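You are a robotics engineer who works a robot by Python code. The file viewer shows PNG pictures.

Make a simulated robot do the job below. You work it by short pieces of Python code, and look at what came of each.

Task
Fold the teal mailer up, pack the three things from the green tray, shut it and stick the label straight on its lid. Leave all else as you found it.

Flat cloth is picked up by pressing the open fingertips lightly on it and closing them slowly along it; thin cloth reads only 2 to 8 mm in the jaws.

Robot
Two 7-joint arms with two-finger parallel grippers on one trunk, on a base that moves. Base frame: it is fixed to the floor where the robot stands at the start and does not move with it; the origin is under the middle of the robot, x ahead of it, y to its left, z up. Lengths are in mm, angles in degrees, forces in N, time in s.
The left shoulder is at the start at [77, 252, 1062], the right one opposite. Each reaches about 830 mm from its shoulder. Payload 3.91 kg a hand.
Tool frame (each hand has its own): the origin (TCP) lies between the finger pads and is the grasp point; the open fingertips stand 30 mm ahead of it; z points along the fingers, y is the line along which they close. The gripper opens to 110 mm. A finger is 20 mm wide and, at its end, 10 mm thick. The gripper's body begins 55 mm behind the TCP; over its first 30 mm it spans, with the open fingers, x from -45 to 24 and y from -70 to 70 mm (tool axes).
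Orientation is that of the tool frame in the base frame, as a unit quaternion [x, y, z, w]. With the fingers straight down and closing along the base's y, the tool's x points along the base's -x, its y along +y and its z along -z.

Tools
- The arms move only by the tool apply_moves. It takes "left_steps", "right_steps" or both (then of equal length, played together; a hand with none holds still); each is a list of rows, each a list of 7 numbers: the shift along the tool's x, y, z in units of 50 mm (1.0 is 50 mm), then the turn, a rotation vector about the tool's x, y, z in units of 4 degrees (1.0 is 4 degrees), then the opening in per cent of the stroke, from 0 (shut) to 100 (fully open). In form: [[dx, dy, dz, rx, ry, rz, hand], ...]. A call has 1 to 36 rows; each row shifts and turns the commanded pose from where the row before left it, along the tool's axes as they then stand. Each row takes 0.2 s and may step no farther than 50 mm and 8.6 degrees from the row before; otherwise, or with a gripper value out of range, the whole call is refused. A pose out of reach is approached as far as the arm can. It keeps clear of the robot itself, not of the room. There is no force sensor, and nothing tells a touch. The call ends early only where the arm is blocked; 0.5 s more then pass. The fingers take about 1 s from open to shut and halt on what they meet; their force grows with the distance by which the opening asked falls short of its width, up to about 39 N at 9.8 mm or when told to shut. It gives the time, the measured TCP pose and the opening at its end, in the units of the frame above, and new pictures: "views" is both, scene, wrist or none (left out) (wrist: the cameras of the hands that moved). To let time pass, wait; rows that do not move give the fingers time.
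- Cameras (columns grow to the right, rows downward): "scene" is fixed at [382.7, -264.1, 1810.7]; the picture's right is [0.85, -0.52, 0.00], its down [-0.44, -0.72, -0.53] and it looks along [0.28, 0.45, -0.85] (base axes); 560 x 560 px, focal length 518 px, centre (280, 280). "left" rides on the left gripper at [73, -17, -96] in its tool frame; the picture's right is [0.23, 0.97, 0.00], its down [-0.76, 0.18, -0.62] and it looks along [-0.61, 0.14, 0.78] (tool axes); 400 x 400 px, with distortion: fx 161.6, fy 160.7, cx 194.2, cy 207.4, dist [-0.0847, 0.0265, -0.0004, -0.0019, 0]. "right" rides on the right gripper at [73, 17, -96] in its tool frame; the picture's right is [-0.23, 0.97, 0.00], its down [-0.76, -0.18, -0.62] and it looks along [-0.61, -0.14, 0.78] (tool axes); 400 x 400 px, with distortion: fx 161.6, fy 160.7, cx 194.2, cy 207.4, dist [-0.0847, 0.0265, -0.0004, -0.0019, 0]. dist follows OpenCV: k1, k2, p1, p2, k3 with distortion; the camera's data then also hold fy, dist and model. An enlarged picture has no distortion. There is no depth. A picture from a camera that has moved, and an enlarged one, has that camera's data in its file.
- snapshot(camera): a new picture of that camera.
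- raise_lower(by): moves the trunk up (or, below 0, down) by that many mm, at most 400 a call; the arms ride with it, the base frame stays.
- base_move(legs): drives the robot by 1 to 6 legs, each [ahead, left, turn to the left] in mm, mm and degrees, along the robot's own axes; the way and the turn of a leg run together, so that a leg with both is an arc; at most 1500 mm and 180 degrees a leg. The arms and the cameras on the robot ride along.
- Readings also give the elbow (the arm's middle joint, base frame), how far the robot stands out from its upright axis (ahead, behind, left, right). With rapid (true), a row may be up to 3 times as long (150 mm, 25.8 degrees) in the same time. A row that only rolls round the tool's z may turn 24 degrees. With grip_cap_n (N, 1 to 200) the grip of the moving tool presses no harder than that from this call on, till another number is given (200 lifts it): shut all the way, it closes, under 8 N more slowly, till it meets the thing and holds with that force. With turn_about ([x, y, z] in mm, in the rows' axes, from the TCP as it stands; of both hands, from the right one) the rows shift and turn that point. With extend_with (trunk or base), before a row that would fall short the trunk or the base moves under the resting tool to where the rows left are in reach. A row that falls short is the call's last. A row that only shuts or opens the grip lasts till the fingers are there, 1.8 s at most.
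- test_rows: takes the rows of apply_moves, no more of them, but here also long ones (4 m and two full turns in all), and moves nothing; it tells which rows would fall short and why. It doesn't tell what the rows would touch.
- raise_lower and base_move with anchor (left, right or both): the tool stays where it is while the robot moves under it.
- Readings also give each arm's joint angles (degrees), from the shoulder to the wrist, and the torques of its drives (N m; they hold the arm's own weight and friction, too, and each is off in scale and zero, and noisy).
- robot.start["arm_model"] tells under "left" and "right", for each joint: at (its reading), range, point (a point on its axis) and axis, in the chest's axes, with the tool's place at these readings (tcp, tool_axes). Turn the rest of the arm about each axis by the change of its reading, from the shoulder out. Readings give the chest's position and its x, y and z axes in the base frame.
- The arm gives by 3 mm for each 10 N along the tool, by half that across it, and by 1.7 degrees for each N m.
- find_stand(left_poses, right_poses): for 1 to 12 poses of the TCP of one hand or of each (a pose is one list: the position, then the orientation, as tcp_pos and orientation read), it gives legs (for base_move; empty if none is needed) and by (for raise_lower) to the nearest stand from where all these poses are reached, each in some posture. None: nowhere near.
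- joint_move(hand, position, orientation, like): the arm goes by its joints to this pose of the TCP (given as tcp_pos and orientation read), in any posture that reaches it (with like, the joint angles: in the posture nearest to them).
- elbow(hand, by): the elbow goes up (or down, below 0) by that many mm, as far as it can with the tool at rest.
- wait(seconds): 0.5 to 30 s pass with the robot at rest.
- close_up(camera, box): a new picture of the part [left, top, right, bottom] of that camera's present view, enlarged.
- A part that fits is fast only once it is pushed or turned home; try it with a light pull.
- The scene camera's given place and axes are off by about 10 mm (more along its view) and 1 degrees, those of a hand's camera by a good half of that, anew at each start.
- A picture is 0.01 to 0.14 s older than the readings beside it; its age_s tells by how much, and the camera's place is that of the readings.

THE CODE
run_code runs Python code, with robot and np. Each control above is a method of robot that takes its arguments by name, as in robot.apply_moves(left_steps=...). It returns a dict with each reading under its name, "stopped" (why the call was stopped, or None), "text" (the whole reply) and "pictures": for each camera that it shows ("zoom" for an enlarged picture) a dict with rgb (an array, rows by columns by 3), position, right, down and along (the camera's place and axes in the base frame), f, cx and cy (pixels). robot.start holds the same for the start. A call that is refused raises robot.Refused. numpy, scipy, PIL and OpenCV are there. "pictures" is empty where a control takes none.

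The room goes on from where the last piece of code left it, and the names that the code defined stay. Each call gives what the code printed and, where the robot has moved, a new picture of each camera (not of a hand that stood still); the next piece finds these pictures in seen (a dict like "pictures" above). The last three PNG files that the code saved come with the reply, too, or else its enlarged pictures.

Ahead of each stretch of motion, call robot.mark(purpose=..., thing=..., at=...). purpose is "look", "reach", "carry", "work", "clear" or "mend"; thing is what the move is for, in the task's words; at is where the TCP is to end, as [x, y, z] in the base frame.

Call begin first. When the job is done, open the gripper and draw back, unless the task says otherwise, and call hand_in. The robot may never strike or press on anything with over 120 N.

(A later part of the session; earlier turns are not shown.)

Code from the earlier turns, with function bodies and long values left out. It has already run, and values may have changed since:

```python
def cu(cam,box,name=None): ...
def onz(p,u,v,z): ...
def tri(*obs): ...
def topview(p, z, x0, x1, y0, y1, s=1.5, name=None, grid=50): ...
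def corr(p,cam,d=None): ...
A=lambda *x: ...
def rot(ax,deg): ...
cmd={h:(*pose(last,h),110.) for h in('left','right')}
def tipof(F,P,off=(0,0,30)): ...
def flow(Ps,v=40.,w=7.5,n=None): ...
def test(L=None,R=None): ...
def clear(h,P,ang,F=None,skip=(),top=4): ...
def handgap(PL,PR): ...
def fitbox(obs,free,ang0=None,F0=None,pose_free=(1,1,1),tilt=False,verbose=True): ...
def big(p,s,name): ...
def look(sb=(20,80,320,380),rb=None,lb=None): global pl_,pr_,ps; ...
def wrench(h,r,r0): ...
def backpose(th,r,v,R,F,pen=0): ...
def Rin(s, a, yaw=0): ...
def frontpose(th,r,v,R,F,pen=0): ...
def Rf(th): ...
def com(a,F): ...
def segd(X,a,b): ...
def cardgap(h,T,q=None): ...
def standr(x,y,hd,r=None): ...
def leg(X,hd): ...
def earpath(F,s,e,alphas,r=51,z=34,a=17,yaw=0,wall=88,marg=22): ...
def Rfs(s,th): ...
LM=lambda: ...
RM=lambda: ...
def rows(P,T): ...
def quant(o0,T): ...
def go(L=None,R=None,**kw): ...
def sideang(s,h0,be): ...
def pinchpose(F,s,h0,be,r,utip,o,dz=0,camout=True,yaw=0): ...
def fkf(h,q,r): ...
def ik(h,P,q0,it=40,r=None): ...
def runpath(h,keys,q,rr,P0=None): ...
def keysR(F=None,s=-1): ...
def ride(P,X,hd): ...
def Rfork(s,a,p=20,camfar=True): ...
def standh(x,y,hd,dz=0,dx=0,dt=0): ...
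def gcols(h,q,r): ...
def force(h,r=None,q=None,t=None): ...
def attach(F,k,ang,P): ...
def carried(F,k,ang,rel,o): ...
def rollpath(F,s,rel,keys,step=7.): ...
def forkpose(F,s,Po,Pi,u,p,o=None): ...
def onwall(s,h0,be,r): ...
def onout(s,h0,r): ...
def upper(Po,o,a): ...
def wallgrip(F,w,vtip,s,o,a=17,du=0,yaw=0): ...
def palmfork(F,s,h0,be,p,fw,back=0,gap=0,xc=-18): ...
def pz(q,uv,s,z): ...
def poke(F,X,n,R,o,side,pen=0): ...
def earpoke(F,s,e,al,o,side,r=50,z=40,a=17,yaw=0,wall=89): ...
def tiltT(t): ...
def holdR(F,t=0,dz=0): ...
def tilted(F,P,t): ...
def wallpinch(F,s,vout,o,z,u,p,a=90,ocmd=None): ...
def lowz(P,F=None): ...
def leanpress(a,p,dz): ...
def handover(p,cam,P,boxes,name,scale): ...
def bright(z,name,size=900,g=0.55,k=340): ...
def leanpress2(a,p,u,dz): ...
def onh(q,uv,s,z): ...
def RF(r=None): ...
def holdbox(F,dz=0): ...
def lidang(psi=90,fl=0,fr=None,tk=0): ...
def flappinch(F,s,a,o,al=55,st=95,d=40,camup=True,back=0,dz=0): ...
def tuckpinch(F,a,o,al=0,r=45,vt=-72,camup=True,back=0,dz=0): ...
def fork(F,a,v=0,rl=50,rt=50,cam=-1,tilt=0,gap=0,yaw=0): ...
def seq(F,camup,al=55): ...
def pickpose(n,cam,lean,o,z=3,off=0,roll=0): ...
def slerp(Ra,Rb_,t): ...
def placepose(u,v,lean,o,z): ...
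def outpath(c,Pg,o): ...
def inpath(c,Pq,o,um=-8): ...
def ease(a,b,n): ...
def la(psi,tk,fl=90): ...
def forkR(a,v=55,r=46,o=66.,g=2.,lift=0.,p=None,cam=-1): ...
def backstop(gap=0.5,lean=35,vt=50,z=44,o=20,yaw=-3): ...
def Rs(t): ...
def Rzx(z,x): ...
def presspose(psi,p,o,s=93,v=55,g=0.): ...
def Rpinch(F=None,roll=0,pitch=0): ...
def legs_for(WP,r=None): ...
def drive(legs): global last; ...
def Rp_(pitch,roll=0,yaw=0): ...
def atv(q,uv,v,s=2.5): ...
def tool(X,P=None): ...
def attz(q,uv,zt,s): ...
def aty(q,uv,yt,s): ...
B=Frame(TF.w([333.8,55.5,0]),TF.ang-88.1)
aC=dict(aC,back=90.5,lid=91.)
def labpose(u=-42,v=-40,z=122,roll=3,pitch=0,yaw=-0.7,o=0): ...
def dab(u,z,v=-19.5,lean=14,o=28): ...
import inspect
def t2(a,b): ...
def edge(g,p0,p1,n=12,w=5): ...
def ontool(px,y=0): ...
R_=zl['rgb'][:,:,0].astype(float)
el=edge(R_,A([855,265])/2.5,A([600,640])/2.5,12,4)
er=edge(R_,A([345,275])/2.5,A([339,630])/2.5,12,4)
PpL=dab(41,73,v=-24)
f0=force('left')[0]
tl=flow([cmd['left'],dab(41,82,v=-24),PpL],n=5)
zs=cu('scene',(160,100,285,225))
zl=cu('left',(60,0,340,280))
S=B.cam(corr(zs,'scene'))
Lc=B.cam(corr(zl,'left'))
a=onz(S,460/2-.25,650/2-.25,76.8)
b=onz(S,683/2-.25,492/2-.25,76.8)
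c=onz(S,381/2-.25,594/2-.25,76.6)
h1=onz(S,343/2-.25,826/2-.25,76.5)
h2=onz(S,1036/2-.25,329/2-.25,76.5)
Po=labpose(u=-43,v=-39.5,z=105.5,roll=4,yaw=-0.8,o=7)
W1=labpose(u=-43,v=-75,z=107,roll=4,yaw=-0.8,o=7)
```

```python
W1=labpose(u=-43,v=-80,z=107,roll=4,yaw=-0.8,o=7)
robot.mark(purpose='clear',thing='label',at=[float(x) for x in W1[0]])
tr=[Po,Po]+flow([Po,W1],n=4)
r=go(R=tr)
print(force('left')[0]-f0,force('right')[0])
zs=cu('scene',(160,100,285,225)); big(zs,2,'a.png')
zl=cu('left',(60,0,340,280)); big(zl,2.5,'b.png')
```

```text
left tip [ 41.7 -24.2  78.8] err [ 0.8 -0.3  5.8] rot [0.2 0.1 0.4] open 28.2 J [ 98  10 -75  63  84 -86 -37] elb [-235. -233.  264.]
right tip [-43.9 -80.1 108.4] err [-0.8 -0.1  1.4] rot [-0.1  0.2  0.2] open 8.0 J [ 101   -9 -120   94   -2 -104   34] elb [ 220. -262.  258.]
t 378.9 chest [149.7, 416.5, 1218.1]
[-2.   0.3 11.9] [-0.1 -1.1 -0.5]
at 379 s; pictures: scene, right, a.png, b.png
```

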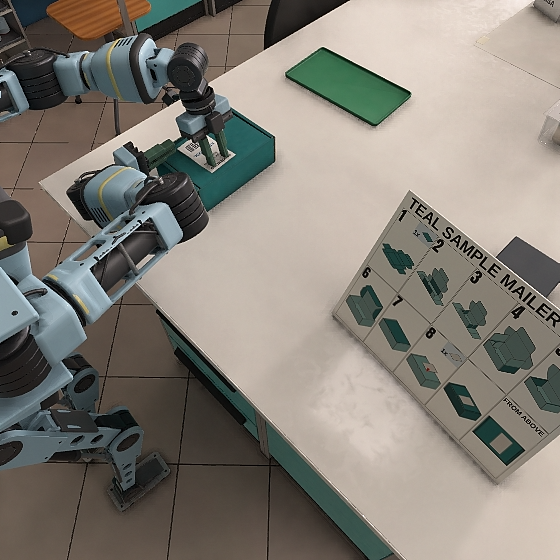

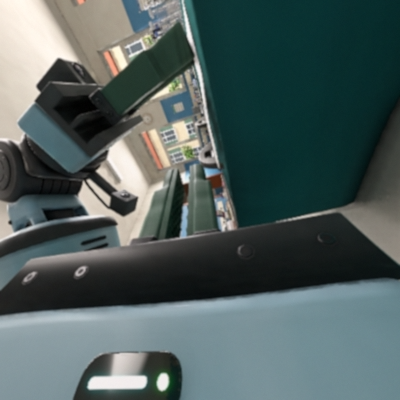

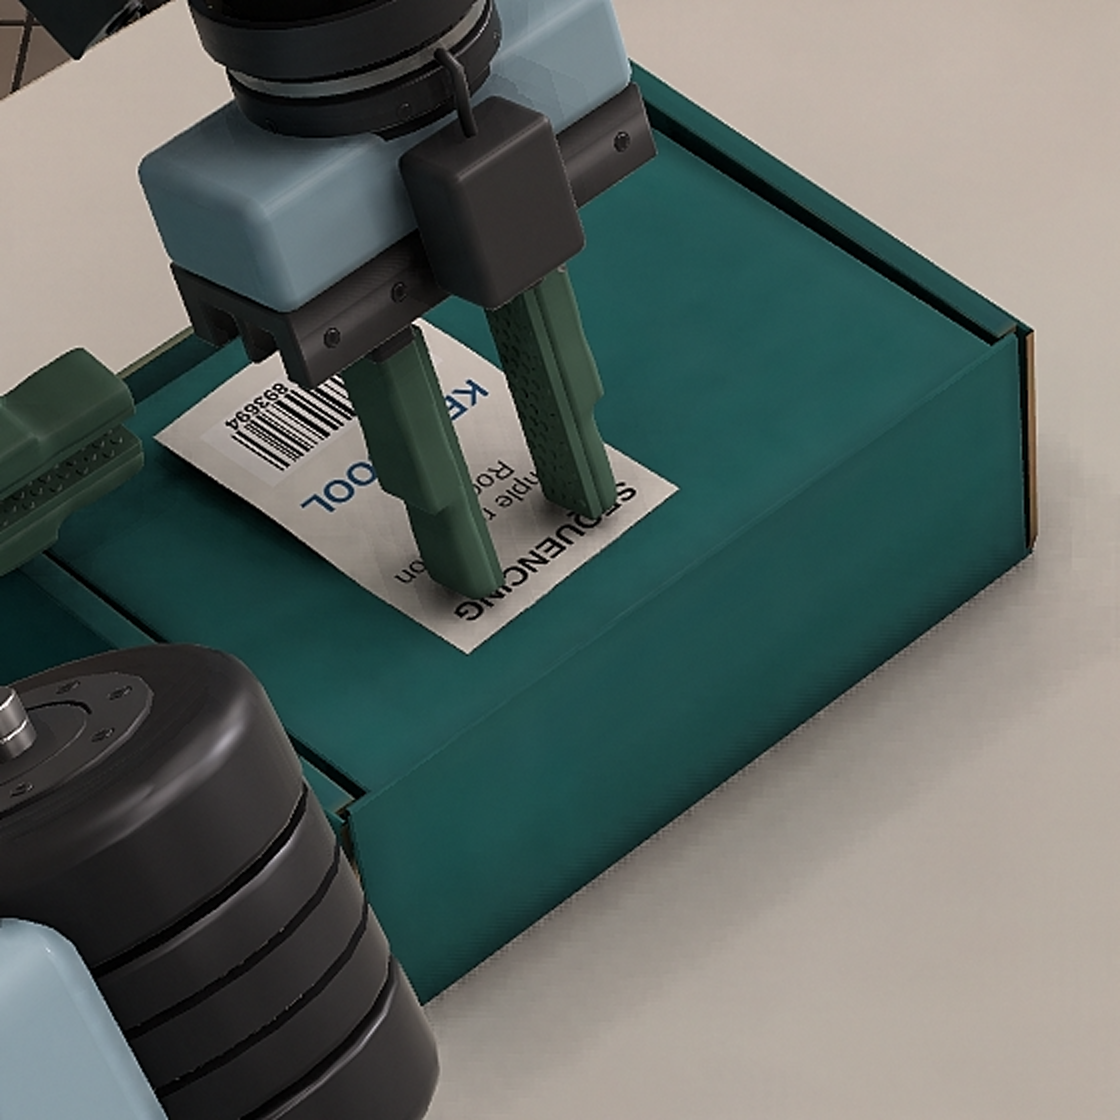

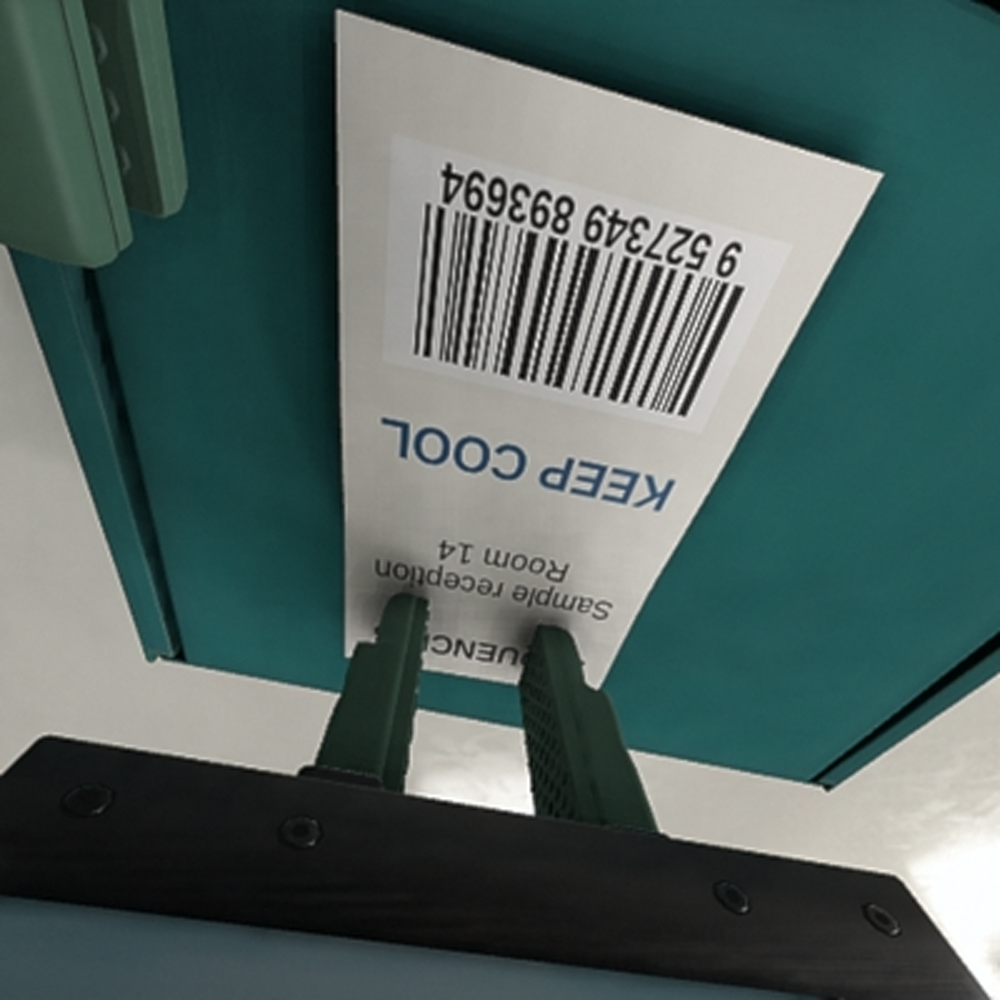

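```python
S=B.cam(corr(zs,'scene')); Lc=B.cam(corr(zl,'left'))
a=onz(S,468/2-.25,653/2-.25,76.8); b=onz(S,679/2-.25,489/2-.25,76.8)
print(a,b,'yaw far edge',-np.degrees(np.arctan2(b[0]-a[0],b[1]-a[1])))
n,_=t2((153,438),(336,9)); print('nearR',n,_, 'side yaw',np.degrees(np.arctan2(a[1]-n[1],a[0]-n[0])), 'len',np.linalg.norm(a-n))
for nm,p,q in [('bar',(280,471),(414,354)),('L',(300,506),(381,420)),('K',(488,396),(676,482)),('n',(395,577),(376,563))]: print(nm,t2(p,q))
nl=onz(Lc,883/2.5-.3,174/2.5-.3,n[2]); nr=onz(Lc,336/2.5-.3,9/2.5-.3,n[2]); print(nl,nr,-np.degrees(np.arctan2(nl[0]-nr[0],nl[1]-nr[1])))
h1=onz(S,341/2-.25,827/2-.25,76.5);h2=onz(S,1034/2-.25,330/2-.25,76.5); print(h1,h2,-np.degrees(np.arctan2(h2[0]-h1[0],h2[1]-h1[1])))
```

```text
[ 57.69 -60.65  76.8 ] [53.63 14.39 76.8 ] yaw far edge 3.0995200502160762
nearR [-57.36 -66.89  77.57] [0.6, 0.6] side yaw 3.1011781221315498 len 115.22234819724335
bar (array([-24.14, -52.34,  77.73]), [0.5, 0.5])
L (array([-11.48, -56.84,  77.13]), [0.7, 0.7])
K (array([-12.43,   6.78,  70.4 ]), [0.8, 0.8])
n (array([ 22.82, -55.2 ,  74.6 ]), [0.6, 0.6])
[-61.91   7.72  77.57] [-57.74 -67.41  77.57] 3.17568316783858
[  78.43 -119.9    76.5 ] [ 77.62 118.2   76.5 ] 0.19569989519916545
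at 379 s; pictures: none, as the robot has not moved
```

```python
def yawed(P,deg,dv=0,du=0,dz=0):
    tip=B.w(tipof(B,P)); Rz=rot([0,0,1],deg) if False else Rotation.from_rotvec([0,0,np.radians(deg)])
    R2=Rz*P[1]; sh=B.w([du,dv,dz])-B.w([0,0,0])
    return (tip+sh-R2.apply([0,0,30]),R2,P[2])
from scipy.spatial.transform import Rotation
Pt=yawed(cmd['left'],-3.0)
print(tipof(B,Pt))
tl=flow([cmd['left'],Pt],n=3)
print(test(L=tl))
robot.mark(purpose='mend',thing='label',at=[float(x) for x in Pt[0]])
r=go(L=tl)
print(force('left')[0]-f0)
zs=cu('scene',(160,100,285,225)); big(zs,2,'a.png')
zl=cu('left',(60,0,340,280)); big(zl,2.5,'b.png')
```

```text
[ 41. -24.  73.]
every row is in reach
left tip [ 42.9 -24.4  80. ] err [ 2.  -0.5  7. ] rot [0.1 0.1 0.3] open 28.2 J [ 98  10 -75  62  85 -86 -41] elb [-231. -237.  265.]
right tip [-43.7 -80.1 108.5] err [-0.7 -0.1  1.5] rot [-0.   0.1  0. ] open 8.0 J [ 101   -9 -120   94   -2 -104   34] elb [ 220. -262.  258.]
t 379.6 chest [149.7, 416.2, 1218.2]
[-1.5 -0.8 11.7]
at 380 s; pictures: scene, left, a.png, b.png
```

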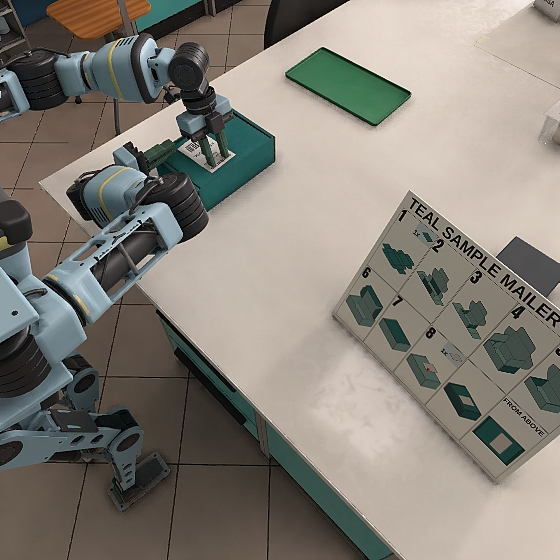

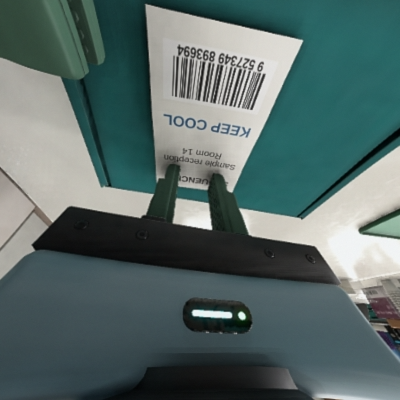

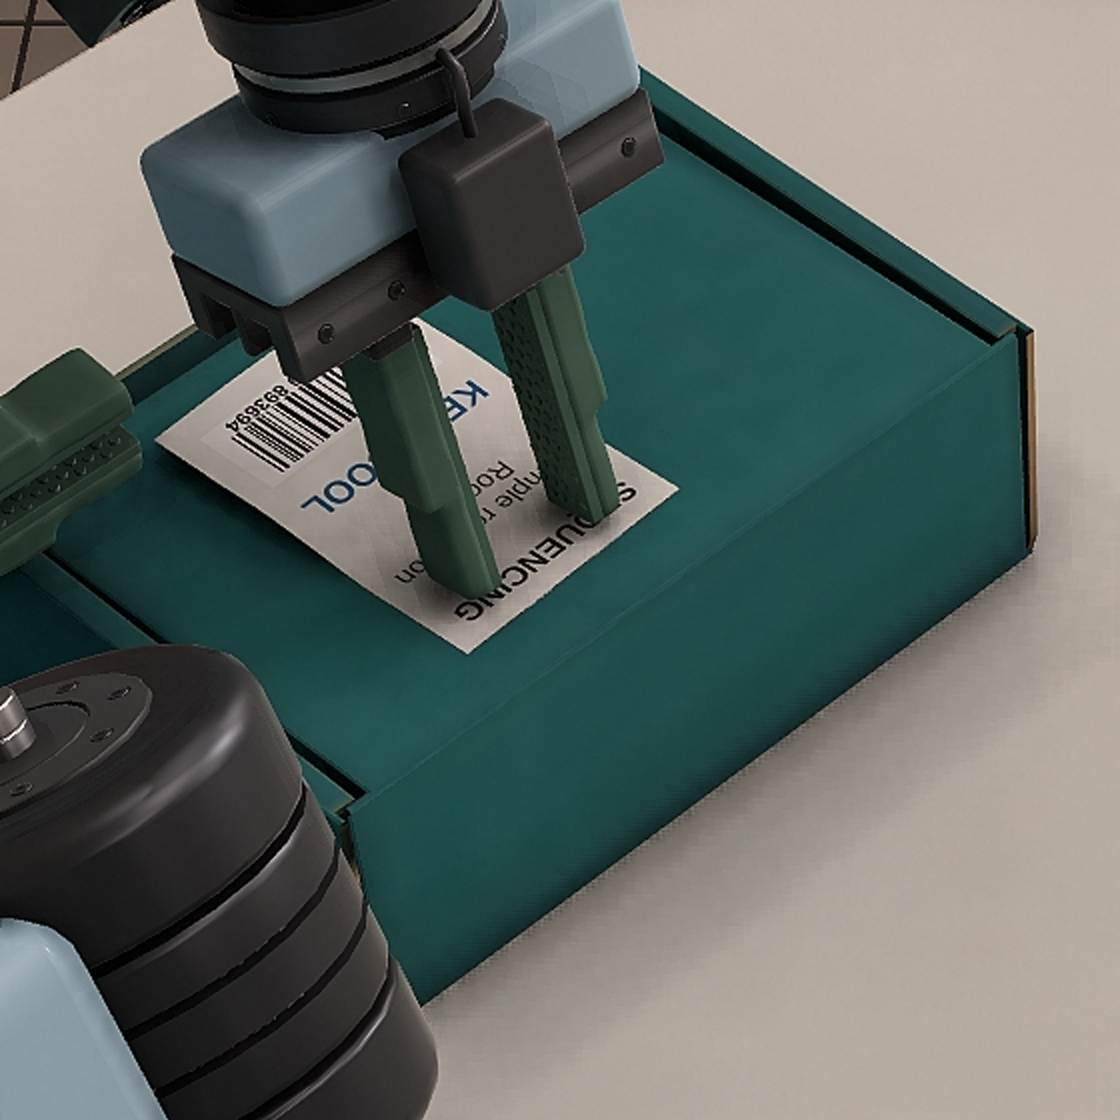

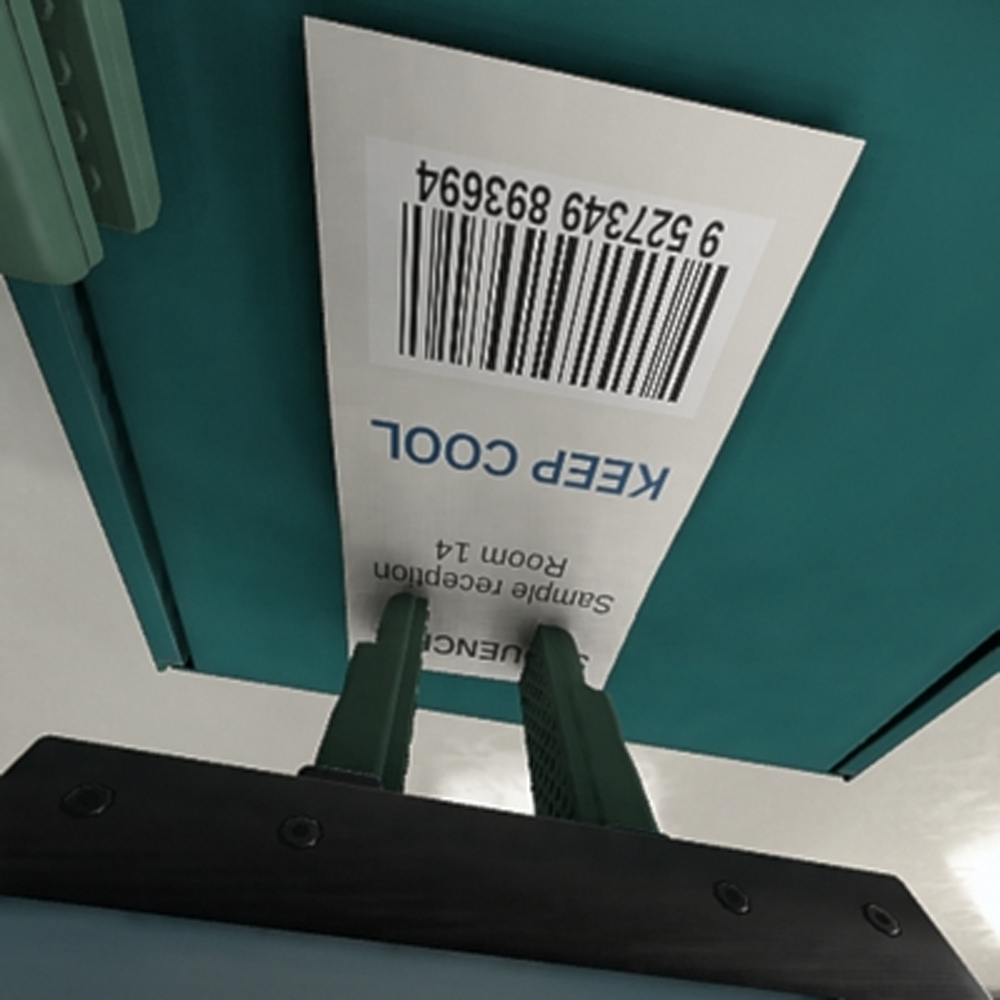

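```python
def vline(u): return -23.9+0.054*(u-41)
def lidz(u): return 77-3.5*(75-u)/148
rowsL=[]; 
prev=cmd['left']
up0=yawed(prev,0,dz=11)
rowsL.append(up0)
cs=[12,-8,-28,-48]
for i,c in enumerate(cs):
    ut=c+9; v=vline(c); zc=lidz(c)+2.7
    rowsL+= [dab(ut,zc+9,v=v),dab(ut,zc-5,v=v),dab(ut,zc-5,v=v)]
    if i<len(cs)-1: rowsL.append(dab(ut,zc+7,v=v))
W2=labpose(u=-43,v=-115,z=125,roll=4,yaw=-0.8,o=16)
W3=labpose(u=0,v=-210,z=205,roll=4,yaw=-0.8,o=60)
rowsR=flow([cmd['right'],W2,W3],v=30)
print(len(rowsL),len(rowsR))
rowsR=rowsR+[rowsR[-1]]*(len(rowsL)-len(rowsR))
print(test(L=rowsL,R=rowsR))
print([handgap(a,b)[0] for a,b in zip(rowsL,rowsR)])
print([clear('right',p,aC)[0] for p in rowsR[:8]])
print([clear('left',p,aC,skip=('lid',))[0] for p in rowsL])
print([np.round(tipof(B,p),1).tolist() for p in rowsL])
```

```text
16 8
every row is in reach
[41.1, 30.6, 37.7, 55.6, 73.3, 88.5, 102.3, 113.6, 113.3, 112.2, 112.3, 112.3, 112.2, 111.2, 111.2, 111.2]
[(16.2, 'fing+1', 'outR'), (27.6, 'tip+1', 'outR'), (38.7, 'tip+1', 'outR'), (55.9, 'tip+1', 'outR'), (75.0, 'tip+1', 'outR'), (93.9, 'tip+1', 'outR'), (111.2, 'tip+1', 'outR'), (125.8, 'tip+1', 'outR')]
Traceback (most recent call last):
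  File "code243", line 21, in <module>
    print([clear('left',p,aC,skip=('lid',))[0] for p in rowsL])
           ~~~~~^^^^^^^^^^^^^^^^^^^^^^^^^^^
  File "code16", line 137, in clear
    if not any(g.startswith(a) and k.startswith(c) for a,c in skip): res.append((round(float(boxd(X,b).min())-1.5,1),g,k))
           ~~~^^^^^^^^^^^^^^^^^^^^^^^^^^^^^^^^^^^^^^^^^^^^^^^^^^^^^
  File "code16", line 137, in <genexpr>
    if not any(g.startswith(a) and k.startswith(c) for a,c in skip): res.append((round(float(boxd(X,b).min())-1.5,1),g,k))
                                                       ^^^
ValueError: too many values to unpack (expected 2)
at 380 s; pictures: scene
```

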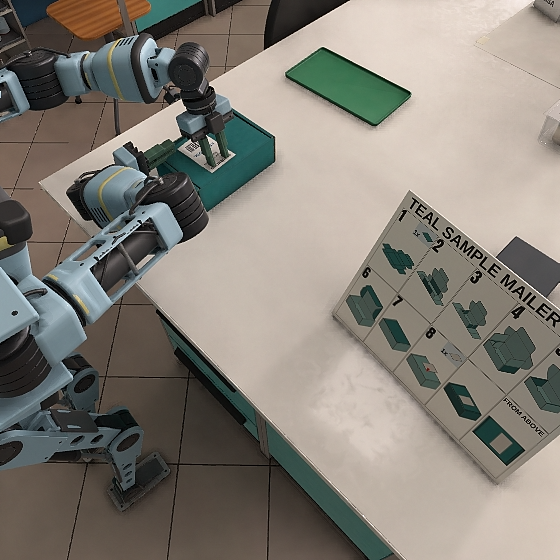

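```python
rowsL=[up0]
for i,c in enumerate(cs):
    ut=c+9; v=vline(c); zc=lidz(c)+2.7
    rowsL+= [dab(ut,zc+9,v=v)]+[dab(ut,zc-5,v=v)]*3
    if i<len(cs)-1: rowsL.append(dab(ut,zc+7,v=v))
rowsR=flow([cmd['right'],W2,W3],v=30); rowsR=rowsR+[rowsR[-1]]*(len(rowsL)-len(rowsR))
print(len(rowsL),test(L=rowsL,R=rowsR))
robot.mark(purpose='work',thing='label',at=[float(x) for x in rowsL[-1][0]])
r=go(L=rowsL,R=rowsR)
print(force('left')[0]-f0)
zs=cu('scene',(150,100,285,235)); big(zs,2,'a.png')
zl=cu('left',(60,40,340,320)); big(zl,2.5,'b.png')
zr=cu('right',(100,0,380,280)); big(zr,2.5,'c.png')
```

```text
20 every row is in reach
left tip [-39.6 -30.5  77.7] err [-0.6 -1.9  5.9] rot [ 0.2 -0.   0.4] open 28.6 J [ 96  23 -74  74  85 -87 -39] elb [-305. -247.  255.]
right tip [  -0.2 -209.9  207.2] err [-0.   0.1  2. ] rot [0.3 0.1 0.4] open 60.0 J [  69    0  -88  126  -44 -115  -21] elb [ 265. -323.  101.]
t 384.2 chest [149.7, 416.4, 1217.7]
[-3.5 -2.2 11.9]
at 384 s; pictures: scene, right, left, a.png, b.png, c.png
```

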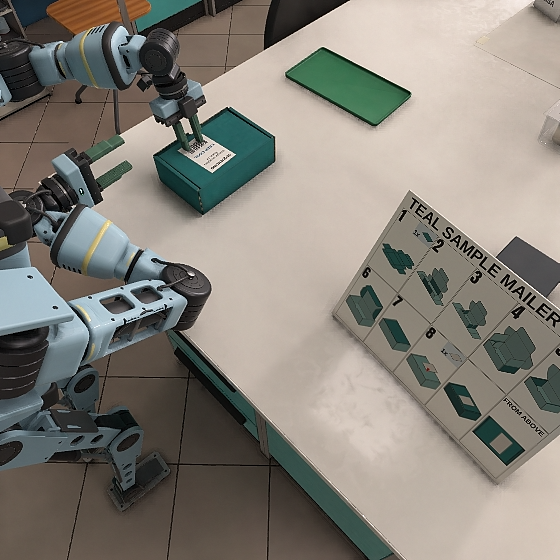

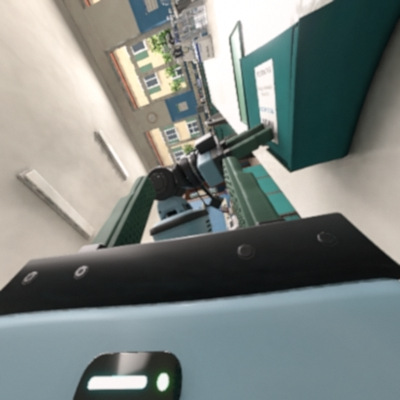

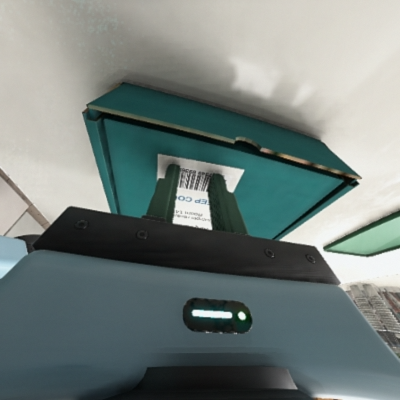

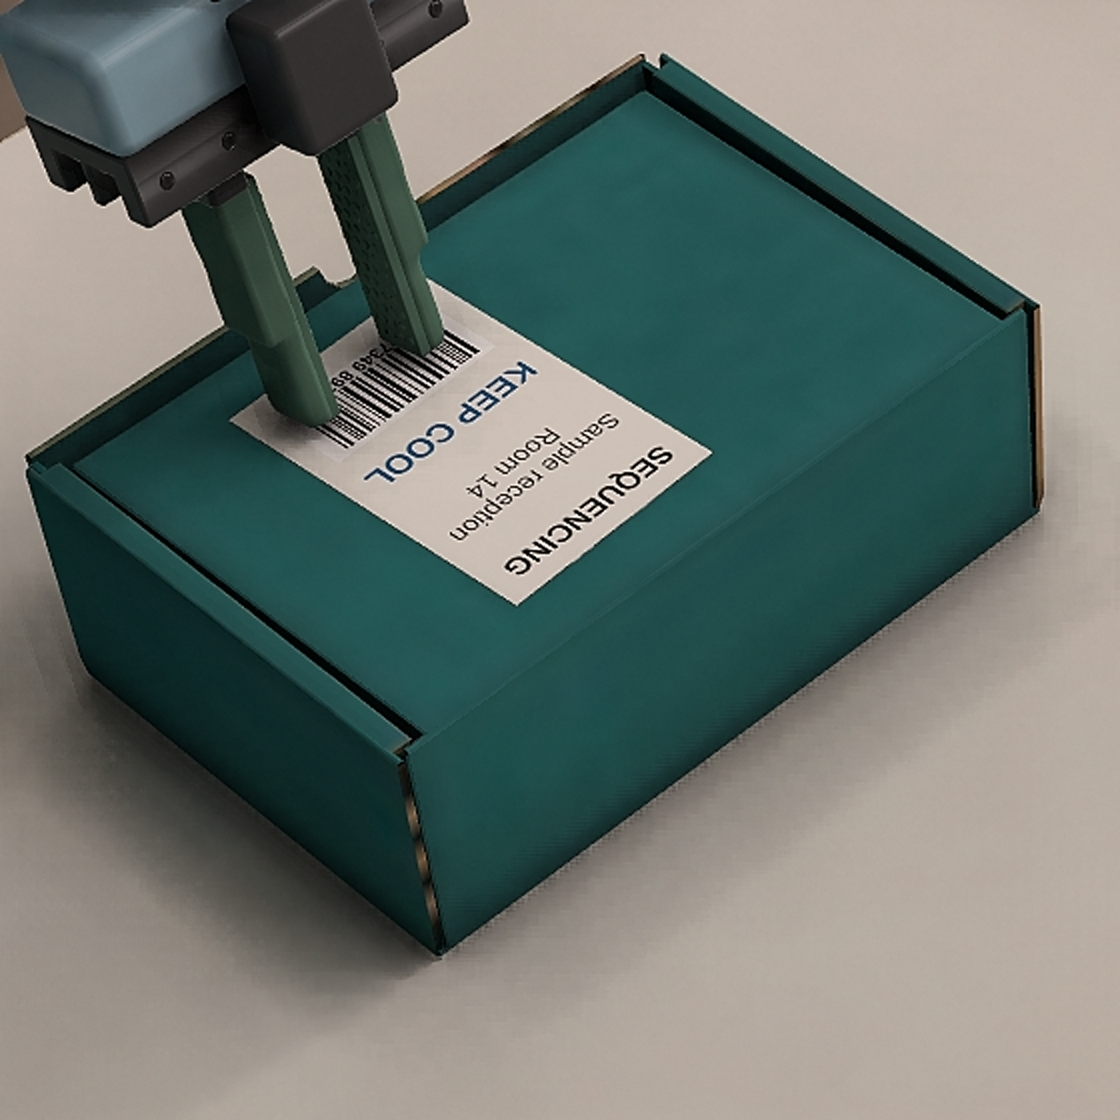

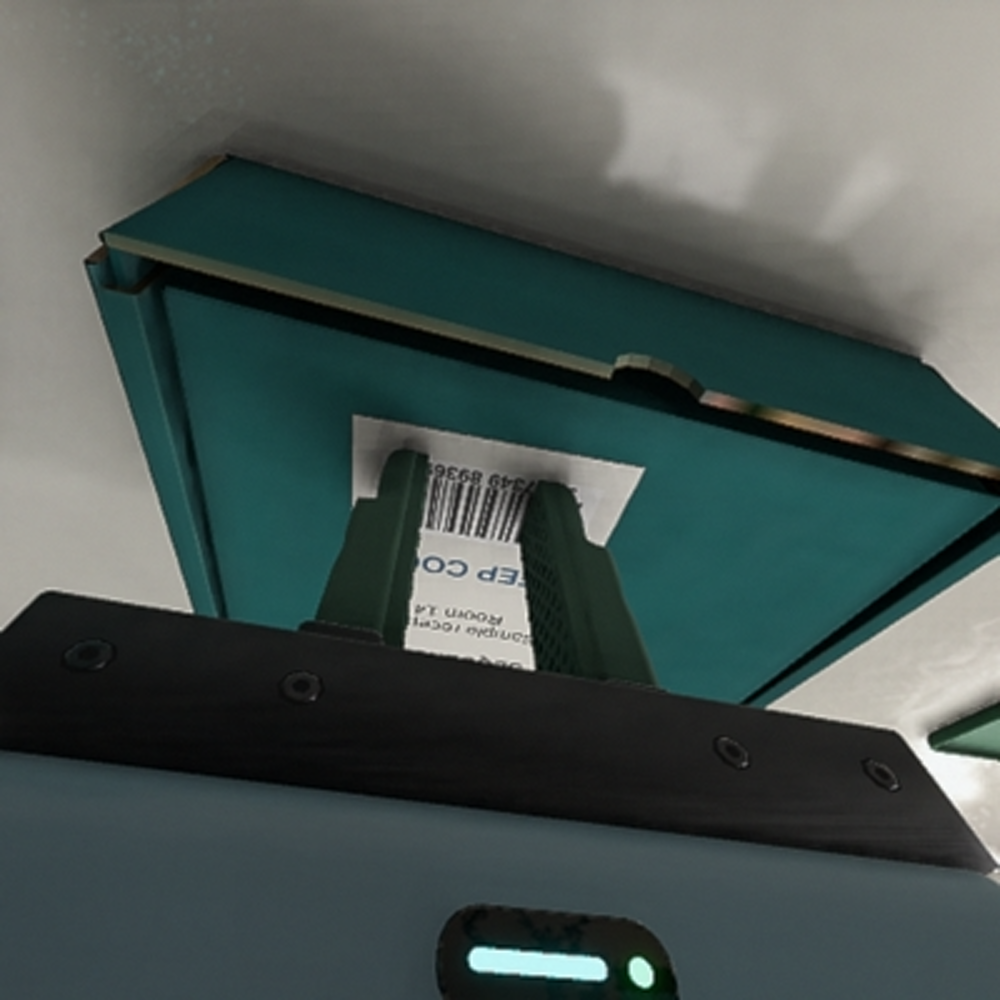

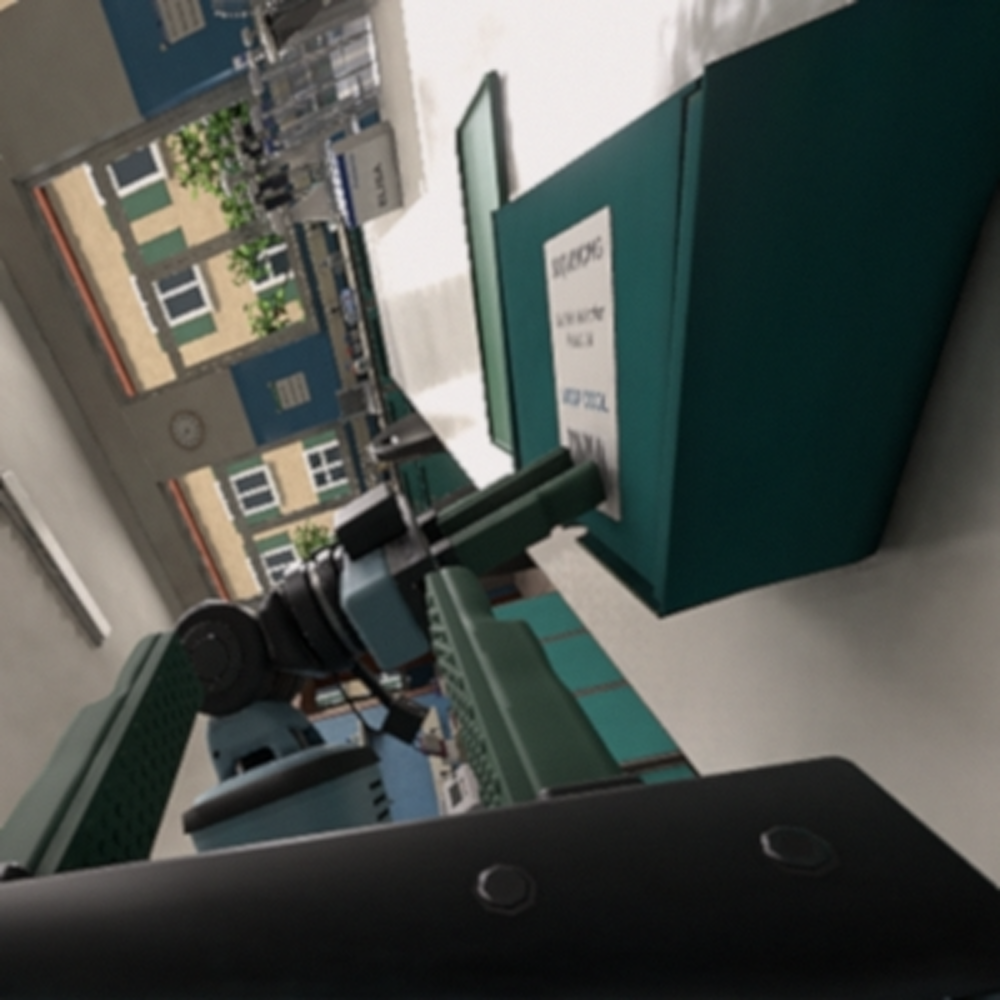

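```python
print('R force',force('right'))
c=cs[-1]
U1=dab(c+9,lidz(c)+2.7+12,v=vline(c))
U2=dab(-42,135,v=-36,o=40)
tl=[U1]+flow([U1,U2],v=25)
print(len(tl),test(L=tl))
robot.mark(purpose='clear',thing='label',at=[float(x) for x in U2[0]])
r=go(L=tl)
zs=cu('scene',(150,100,285,235)); big(zs,2,'a.png')
zl=cu('left',(100,80,300,280)); big(zl,2.5,'b.png')
zr=cu('right',(215,35,335,155)); big(zr,2.5,'c.png')
```

```text
R force (array([-0.7, -0.3, -1.4]), array([ 1.04,  0.35, -0.18,  0.12, -0.55,  0.11, -0.06]))
5 every row is in reach
left tip [-41.3 -36.8 134.9] err [ 0.8 -0.8 -0.1] rot [-0.   0.2  0.1] open 40.1 J [101  24 -72  76  89 -92 -37] elb [-313. -246.  282.]
right tip [  -0.4 -209.9  208.4] err [-0.2  0.1  3.2] rot [0.3 0.1 0.4] open 60.0 J [  69    0  -88  126  -43 -115  -21] elb [ 267. -322.  104.]
t 385.6 chest [150.5, 416.5, 1218.3]
at 386 s; pictures: scene, left, a.png, b.png, c.png
```

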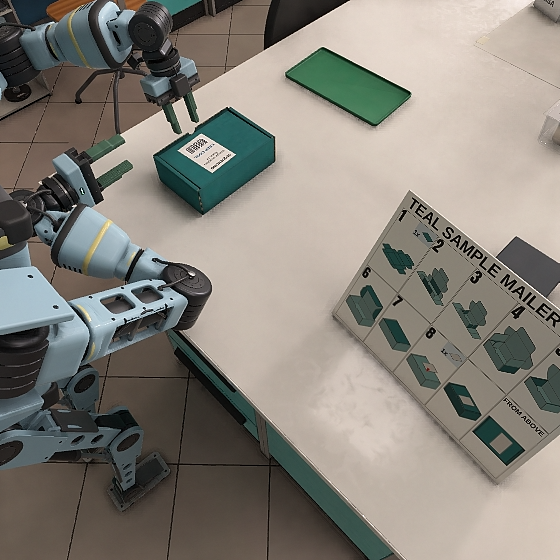

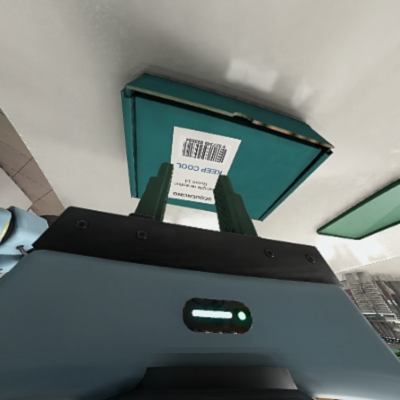

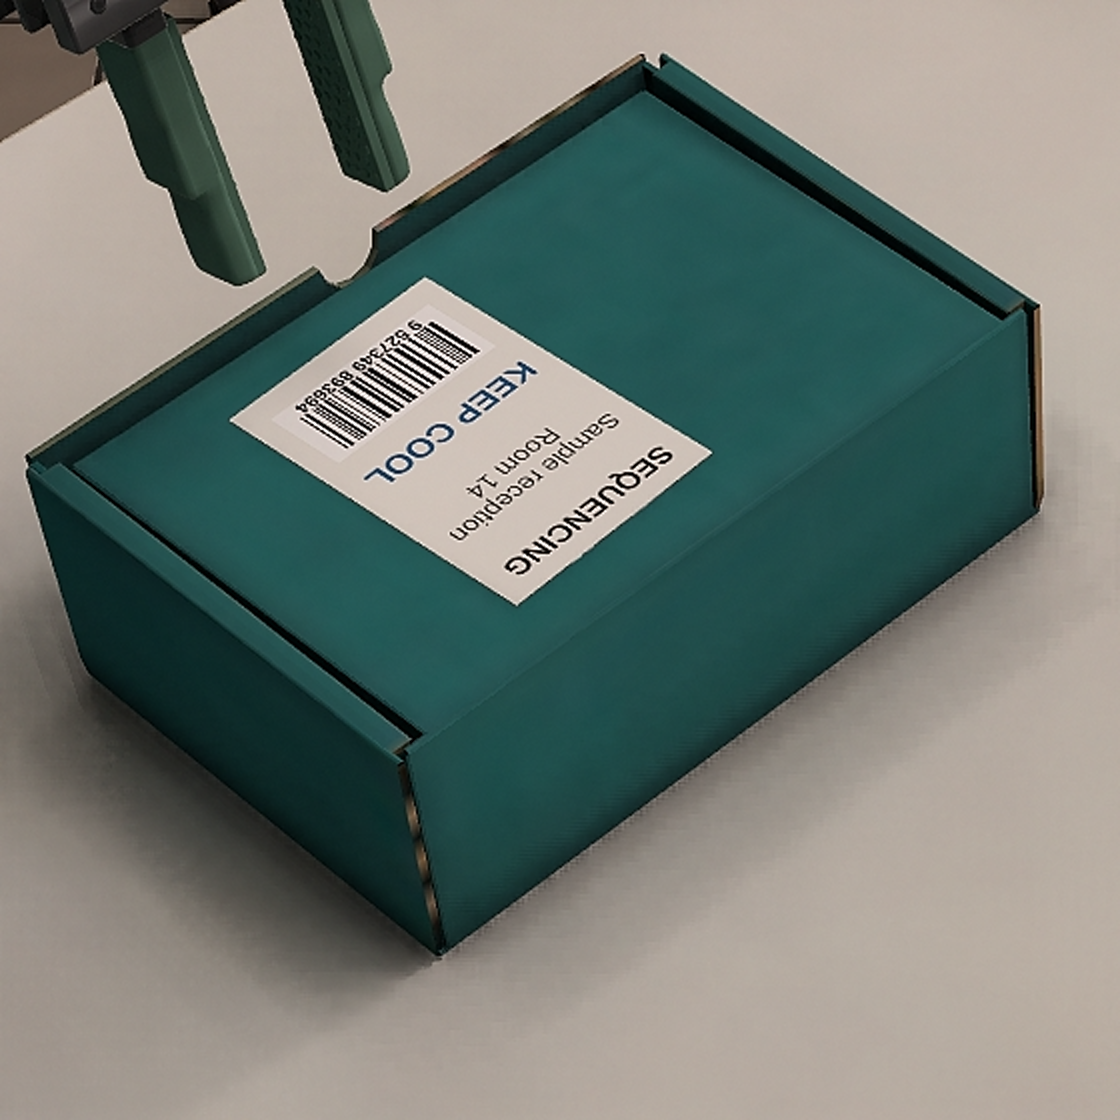

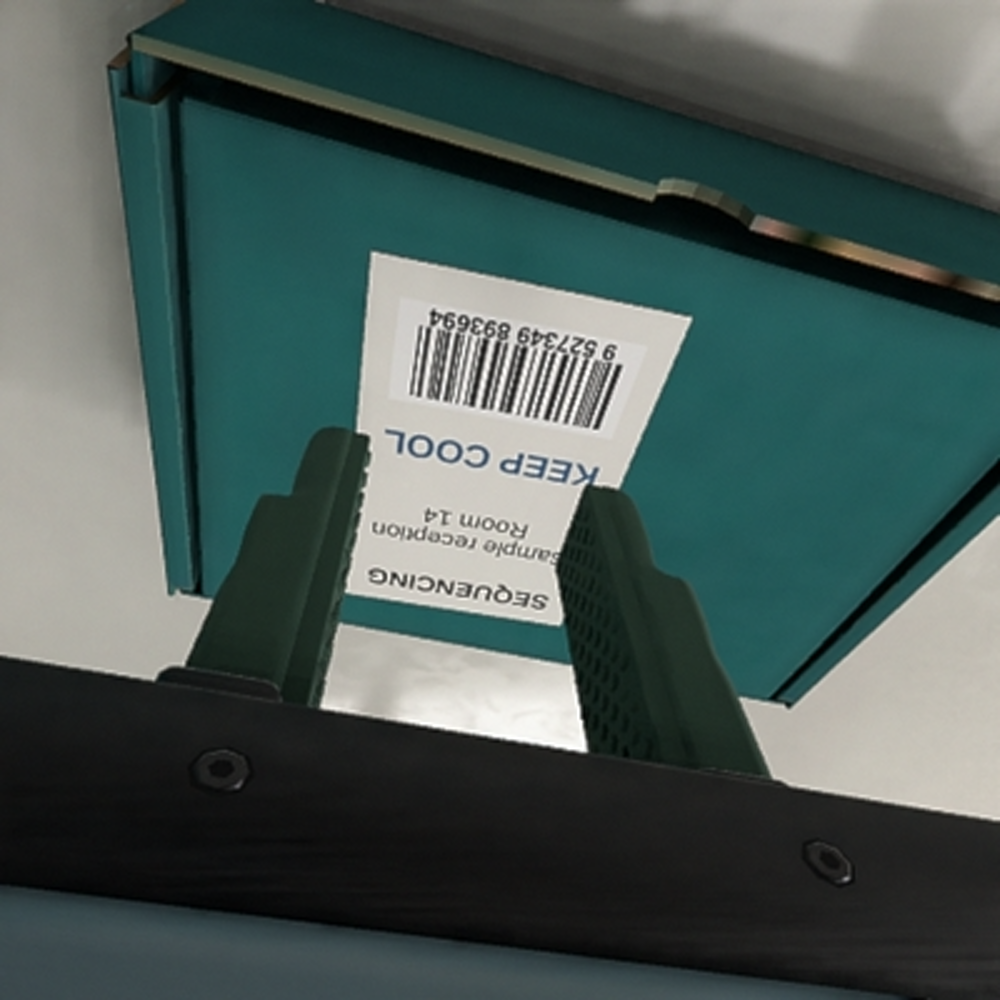

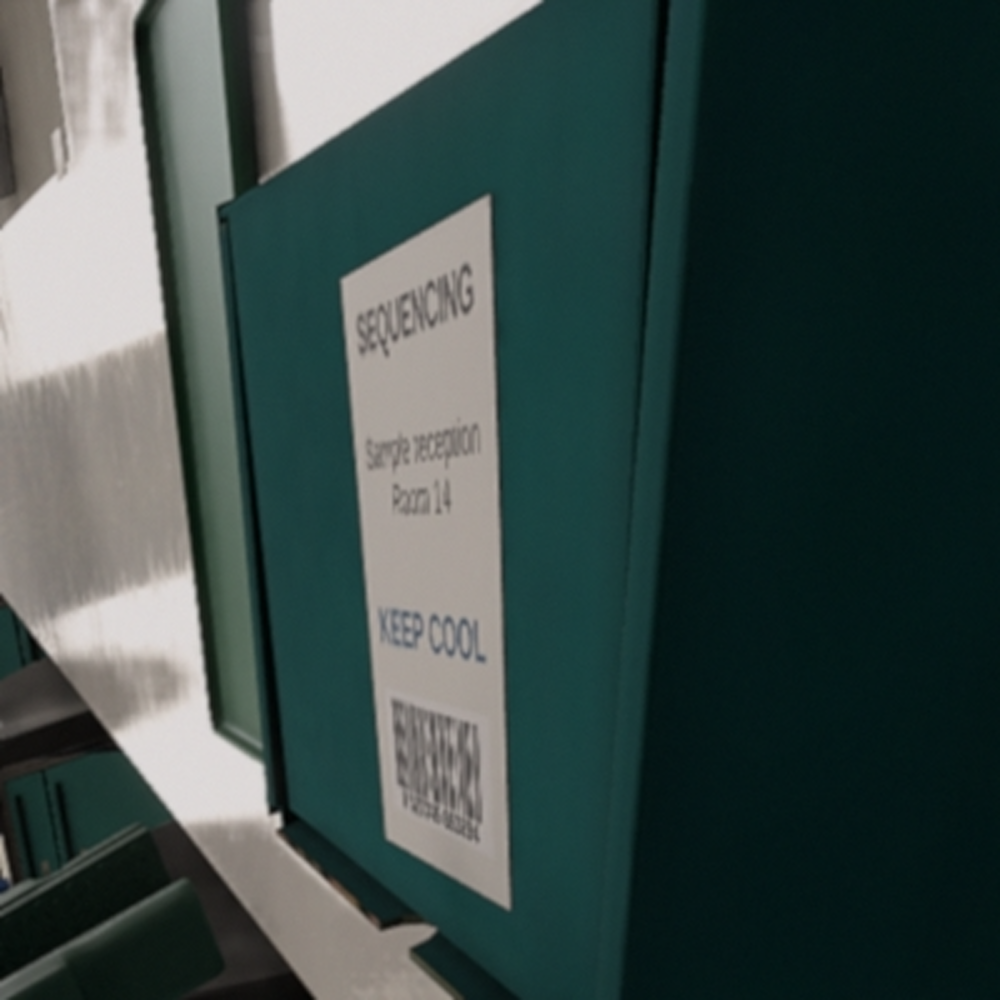

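```python
S=B.cam(corr(zs,'scene')); Lc=B.cam(corr(zl,'left')); Rc=B.cam(corr(zr,'right'))
def t3(a,b=None,c=None):
    o=[(S,a[0]/2-.25,a[1]/2-.25)]
    if b: o.append((Lc,b[0]/2.5-.3,b[1]/2.5-.3))
    if c: o.append((Rc,c[0]/2.5-.3,c[1]/2.5-.3))
    return tri(*o)
nR=t3((230,419),(371,252),(510,910)); nL=t3((425,278),(692,317),(386,840)); fR=t3((517,605),None,(490,194)); fL=t3((712,453),None,(341,278))
for x in (nR,nL,fR,fL): print(x)
print('lid front right corner',t3((76,468),(181,99)),'front wall top right',t3((27,457),(133,47)),'notch',t3((316,268),(655,195)))
print('hinge R',t3((404,762),(170,594)),'hinge L',t3((1040,305),(789,708),(220,207)))
zf=lambda u:np.interp(u,[-70,76],[71.5,77])
pts=[onz(S,p[0]/2-.25,p[1]/2-.25,zf(u)) for p,u in [((230,419),-57),((425,278),-61),((517,605),57),((712,453),53)]]
pts=np.array(pts); print(np.round(pts,1),pts.mean(0))
yv=lambda a,b:-np.degrees(np.arctan2(b[0]-a[0],b[1]-a[1])); yu=lambda a,b:np.degrees(np.arctan2(b[1]-a[1],b[0]-a[0]))
print(yv(pts[0],pts[1]),yv(pts[2],pts[3]),yu(pts[0],pts[2]),yu(pts[1],pts[3]))
print('box',yv(onz(S,404/2,762/2,77),onz(S,1040/2,305/2,77)),yv(onz(S,27/2,457/2,79),onz(S,643/2,54/2,79)))
topview(S,75,-100,100,-140,140,4,'a.png',20)
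```

```text
(array([-56.06, -67.06,  73.42]), [0.7, 1.0, 0.4])
(array([-60.21,   7.97,  73.18]), [0.6, 1.0, 0.6])
(array([ 57.57, -60.46,  76.97]), [0.4, 0.4])
(array([53.75, 14.29, 77.22]), [0.2, 0.2])
lid front right corner (array([ -74.87, -107.41,   70.72]), [1.0, 1.0]) front wall top right (array([ -83.32, -115.29,   74.9 ]), [0.1, 0.1]) notch (array([-83.65, -12.2 ,  75.1 ]), [0.7, 0.7])
hinge R (array([  77.4 , -118.95,   75.68]), [1.3, 1.3]) hinge L (array([ 76.9 , 118.12,  75.85]), [0.6, 0.6, 0.6])
[[-57.1 -65.6  72. ]
 [-61.2   9.4  71.8]
 [ 57.4 -60.3  76.3]
 [ 53.1  14.8  76.1]] [ -1.93 -25.44  74.06]
3.097478327414024 3.276247268092828 2.6641992917575816 2.7429550465206063
box 0.25275441116042957 0.2903314961447607
at 386 s; pictures: a.png
```

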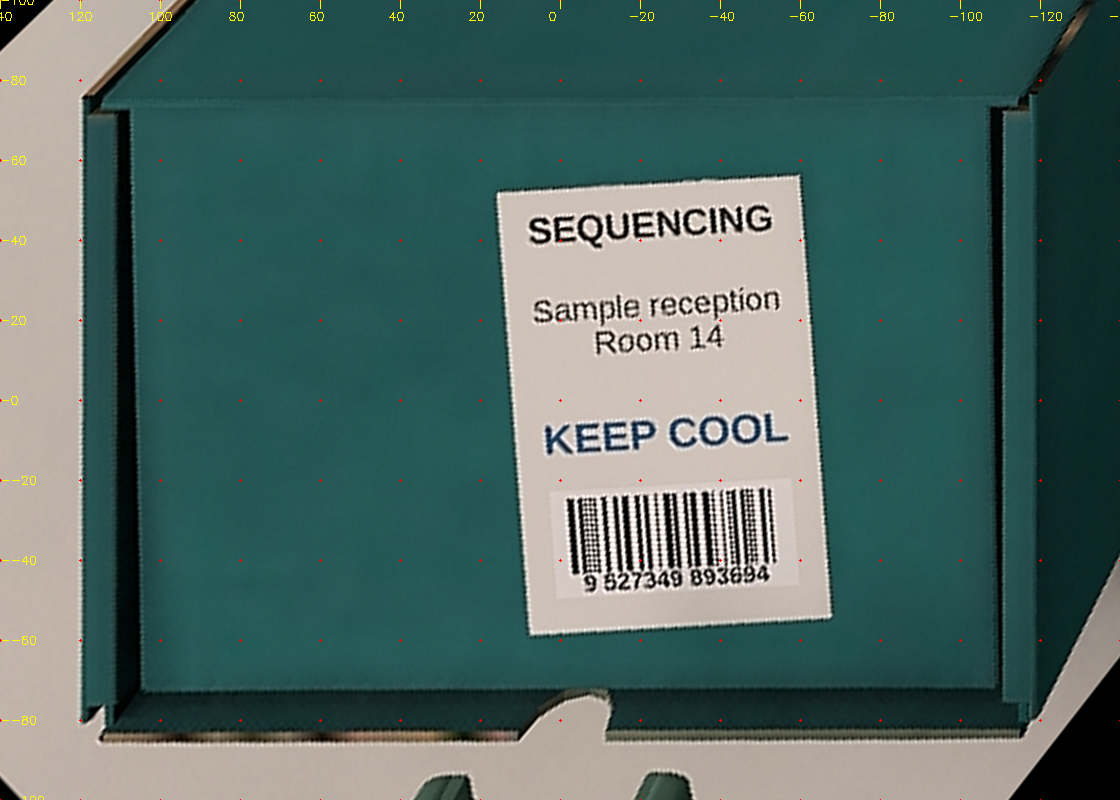

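```python
print('front-right bottom',onz(S,88/2,676/2,0),'back-right bottom',onz(S,440/2,955/2,0))
E=dab(-150,215,v=-80,o=80)
tl=flow([cmd['left'],dab(-75,175,v=-50,o=56),E],v=32)
print(len(tl),test(L=tl),[handgap(p,cmd['right'])[0] for p in tl],[clear('left',p,aC)[0][0] for p in tl])
if 'every row' in str(test(L=tl)):
    robot.mark(purpose='clear',thing='teal mailer',at=[float(x) for x in E[0]])
    r=go(L=tl)
    robot.wait(seconds=2)
    zs=cu('scene',(140,90,295,245)); big(zs,2,'a.png')
    p0=robot.start['pictures']['scene']['rgb']; p1=robot.snapshot(camera='scene')['pictures']['scene']['rgb']
    from PIL import Image
    Image.fromarray(np.hstack([p0,p1])).resize((1680,840),Image.LANCZOS).save('b.png')
    print(force('left')[0],force('right')[0])
```

```text
front-right bottom [ -74.07 -120.94    0.  ] back-right bottom [  78.31 -119.38   -0.  ]
7 every row is in reach [101.9, 101.1, 104.3, 111.9, 122.9, 135.6, 147.8] [72.1, 85.4, 99.4, 114.4, 129.1, 141.7, 152.3]
left tip [-147.4  -80.7  214.6] err [ 2.6 -0.8 -0.4] rot [ 0.2 -0.  -0.2] open 80.0 J [ 106   41  -66   89   97 -101  -37] elb [-403. -288.  313.]
right tip [  -0.3 -209.9  208. ] err [-0.1  0.1  2.9] rot [0.1 0.1 0.4] open 60.0 J [  69    0  -88  126  -43 -115  -21] elb [ 267. -322.  104.]
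t 387.5 chest [150.5, 416.4, 1218.4]
[-0.5  1.3 -3.7] [ 0.4 -0.5 -0.7]
at 389 s; pictures: scene, left, a.png, b.png
```

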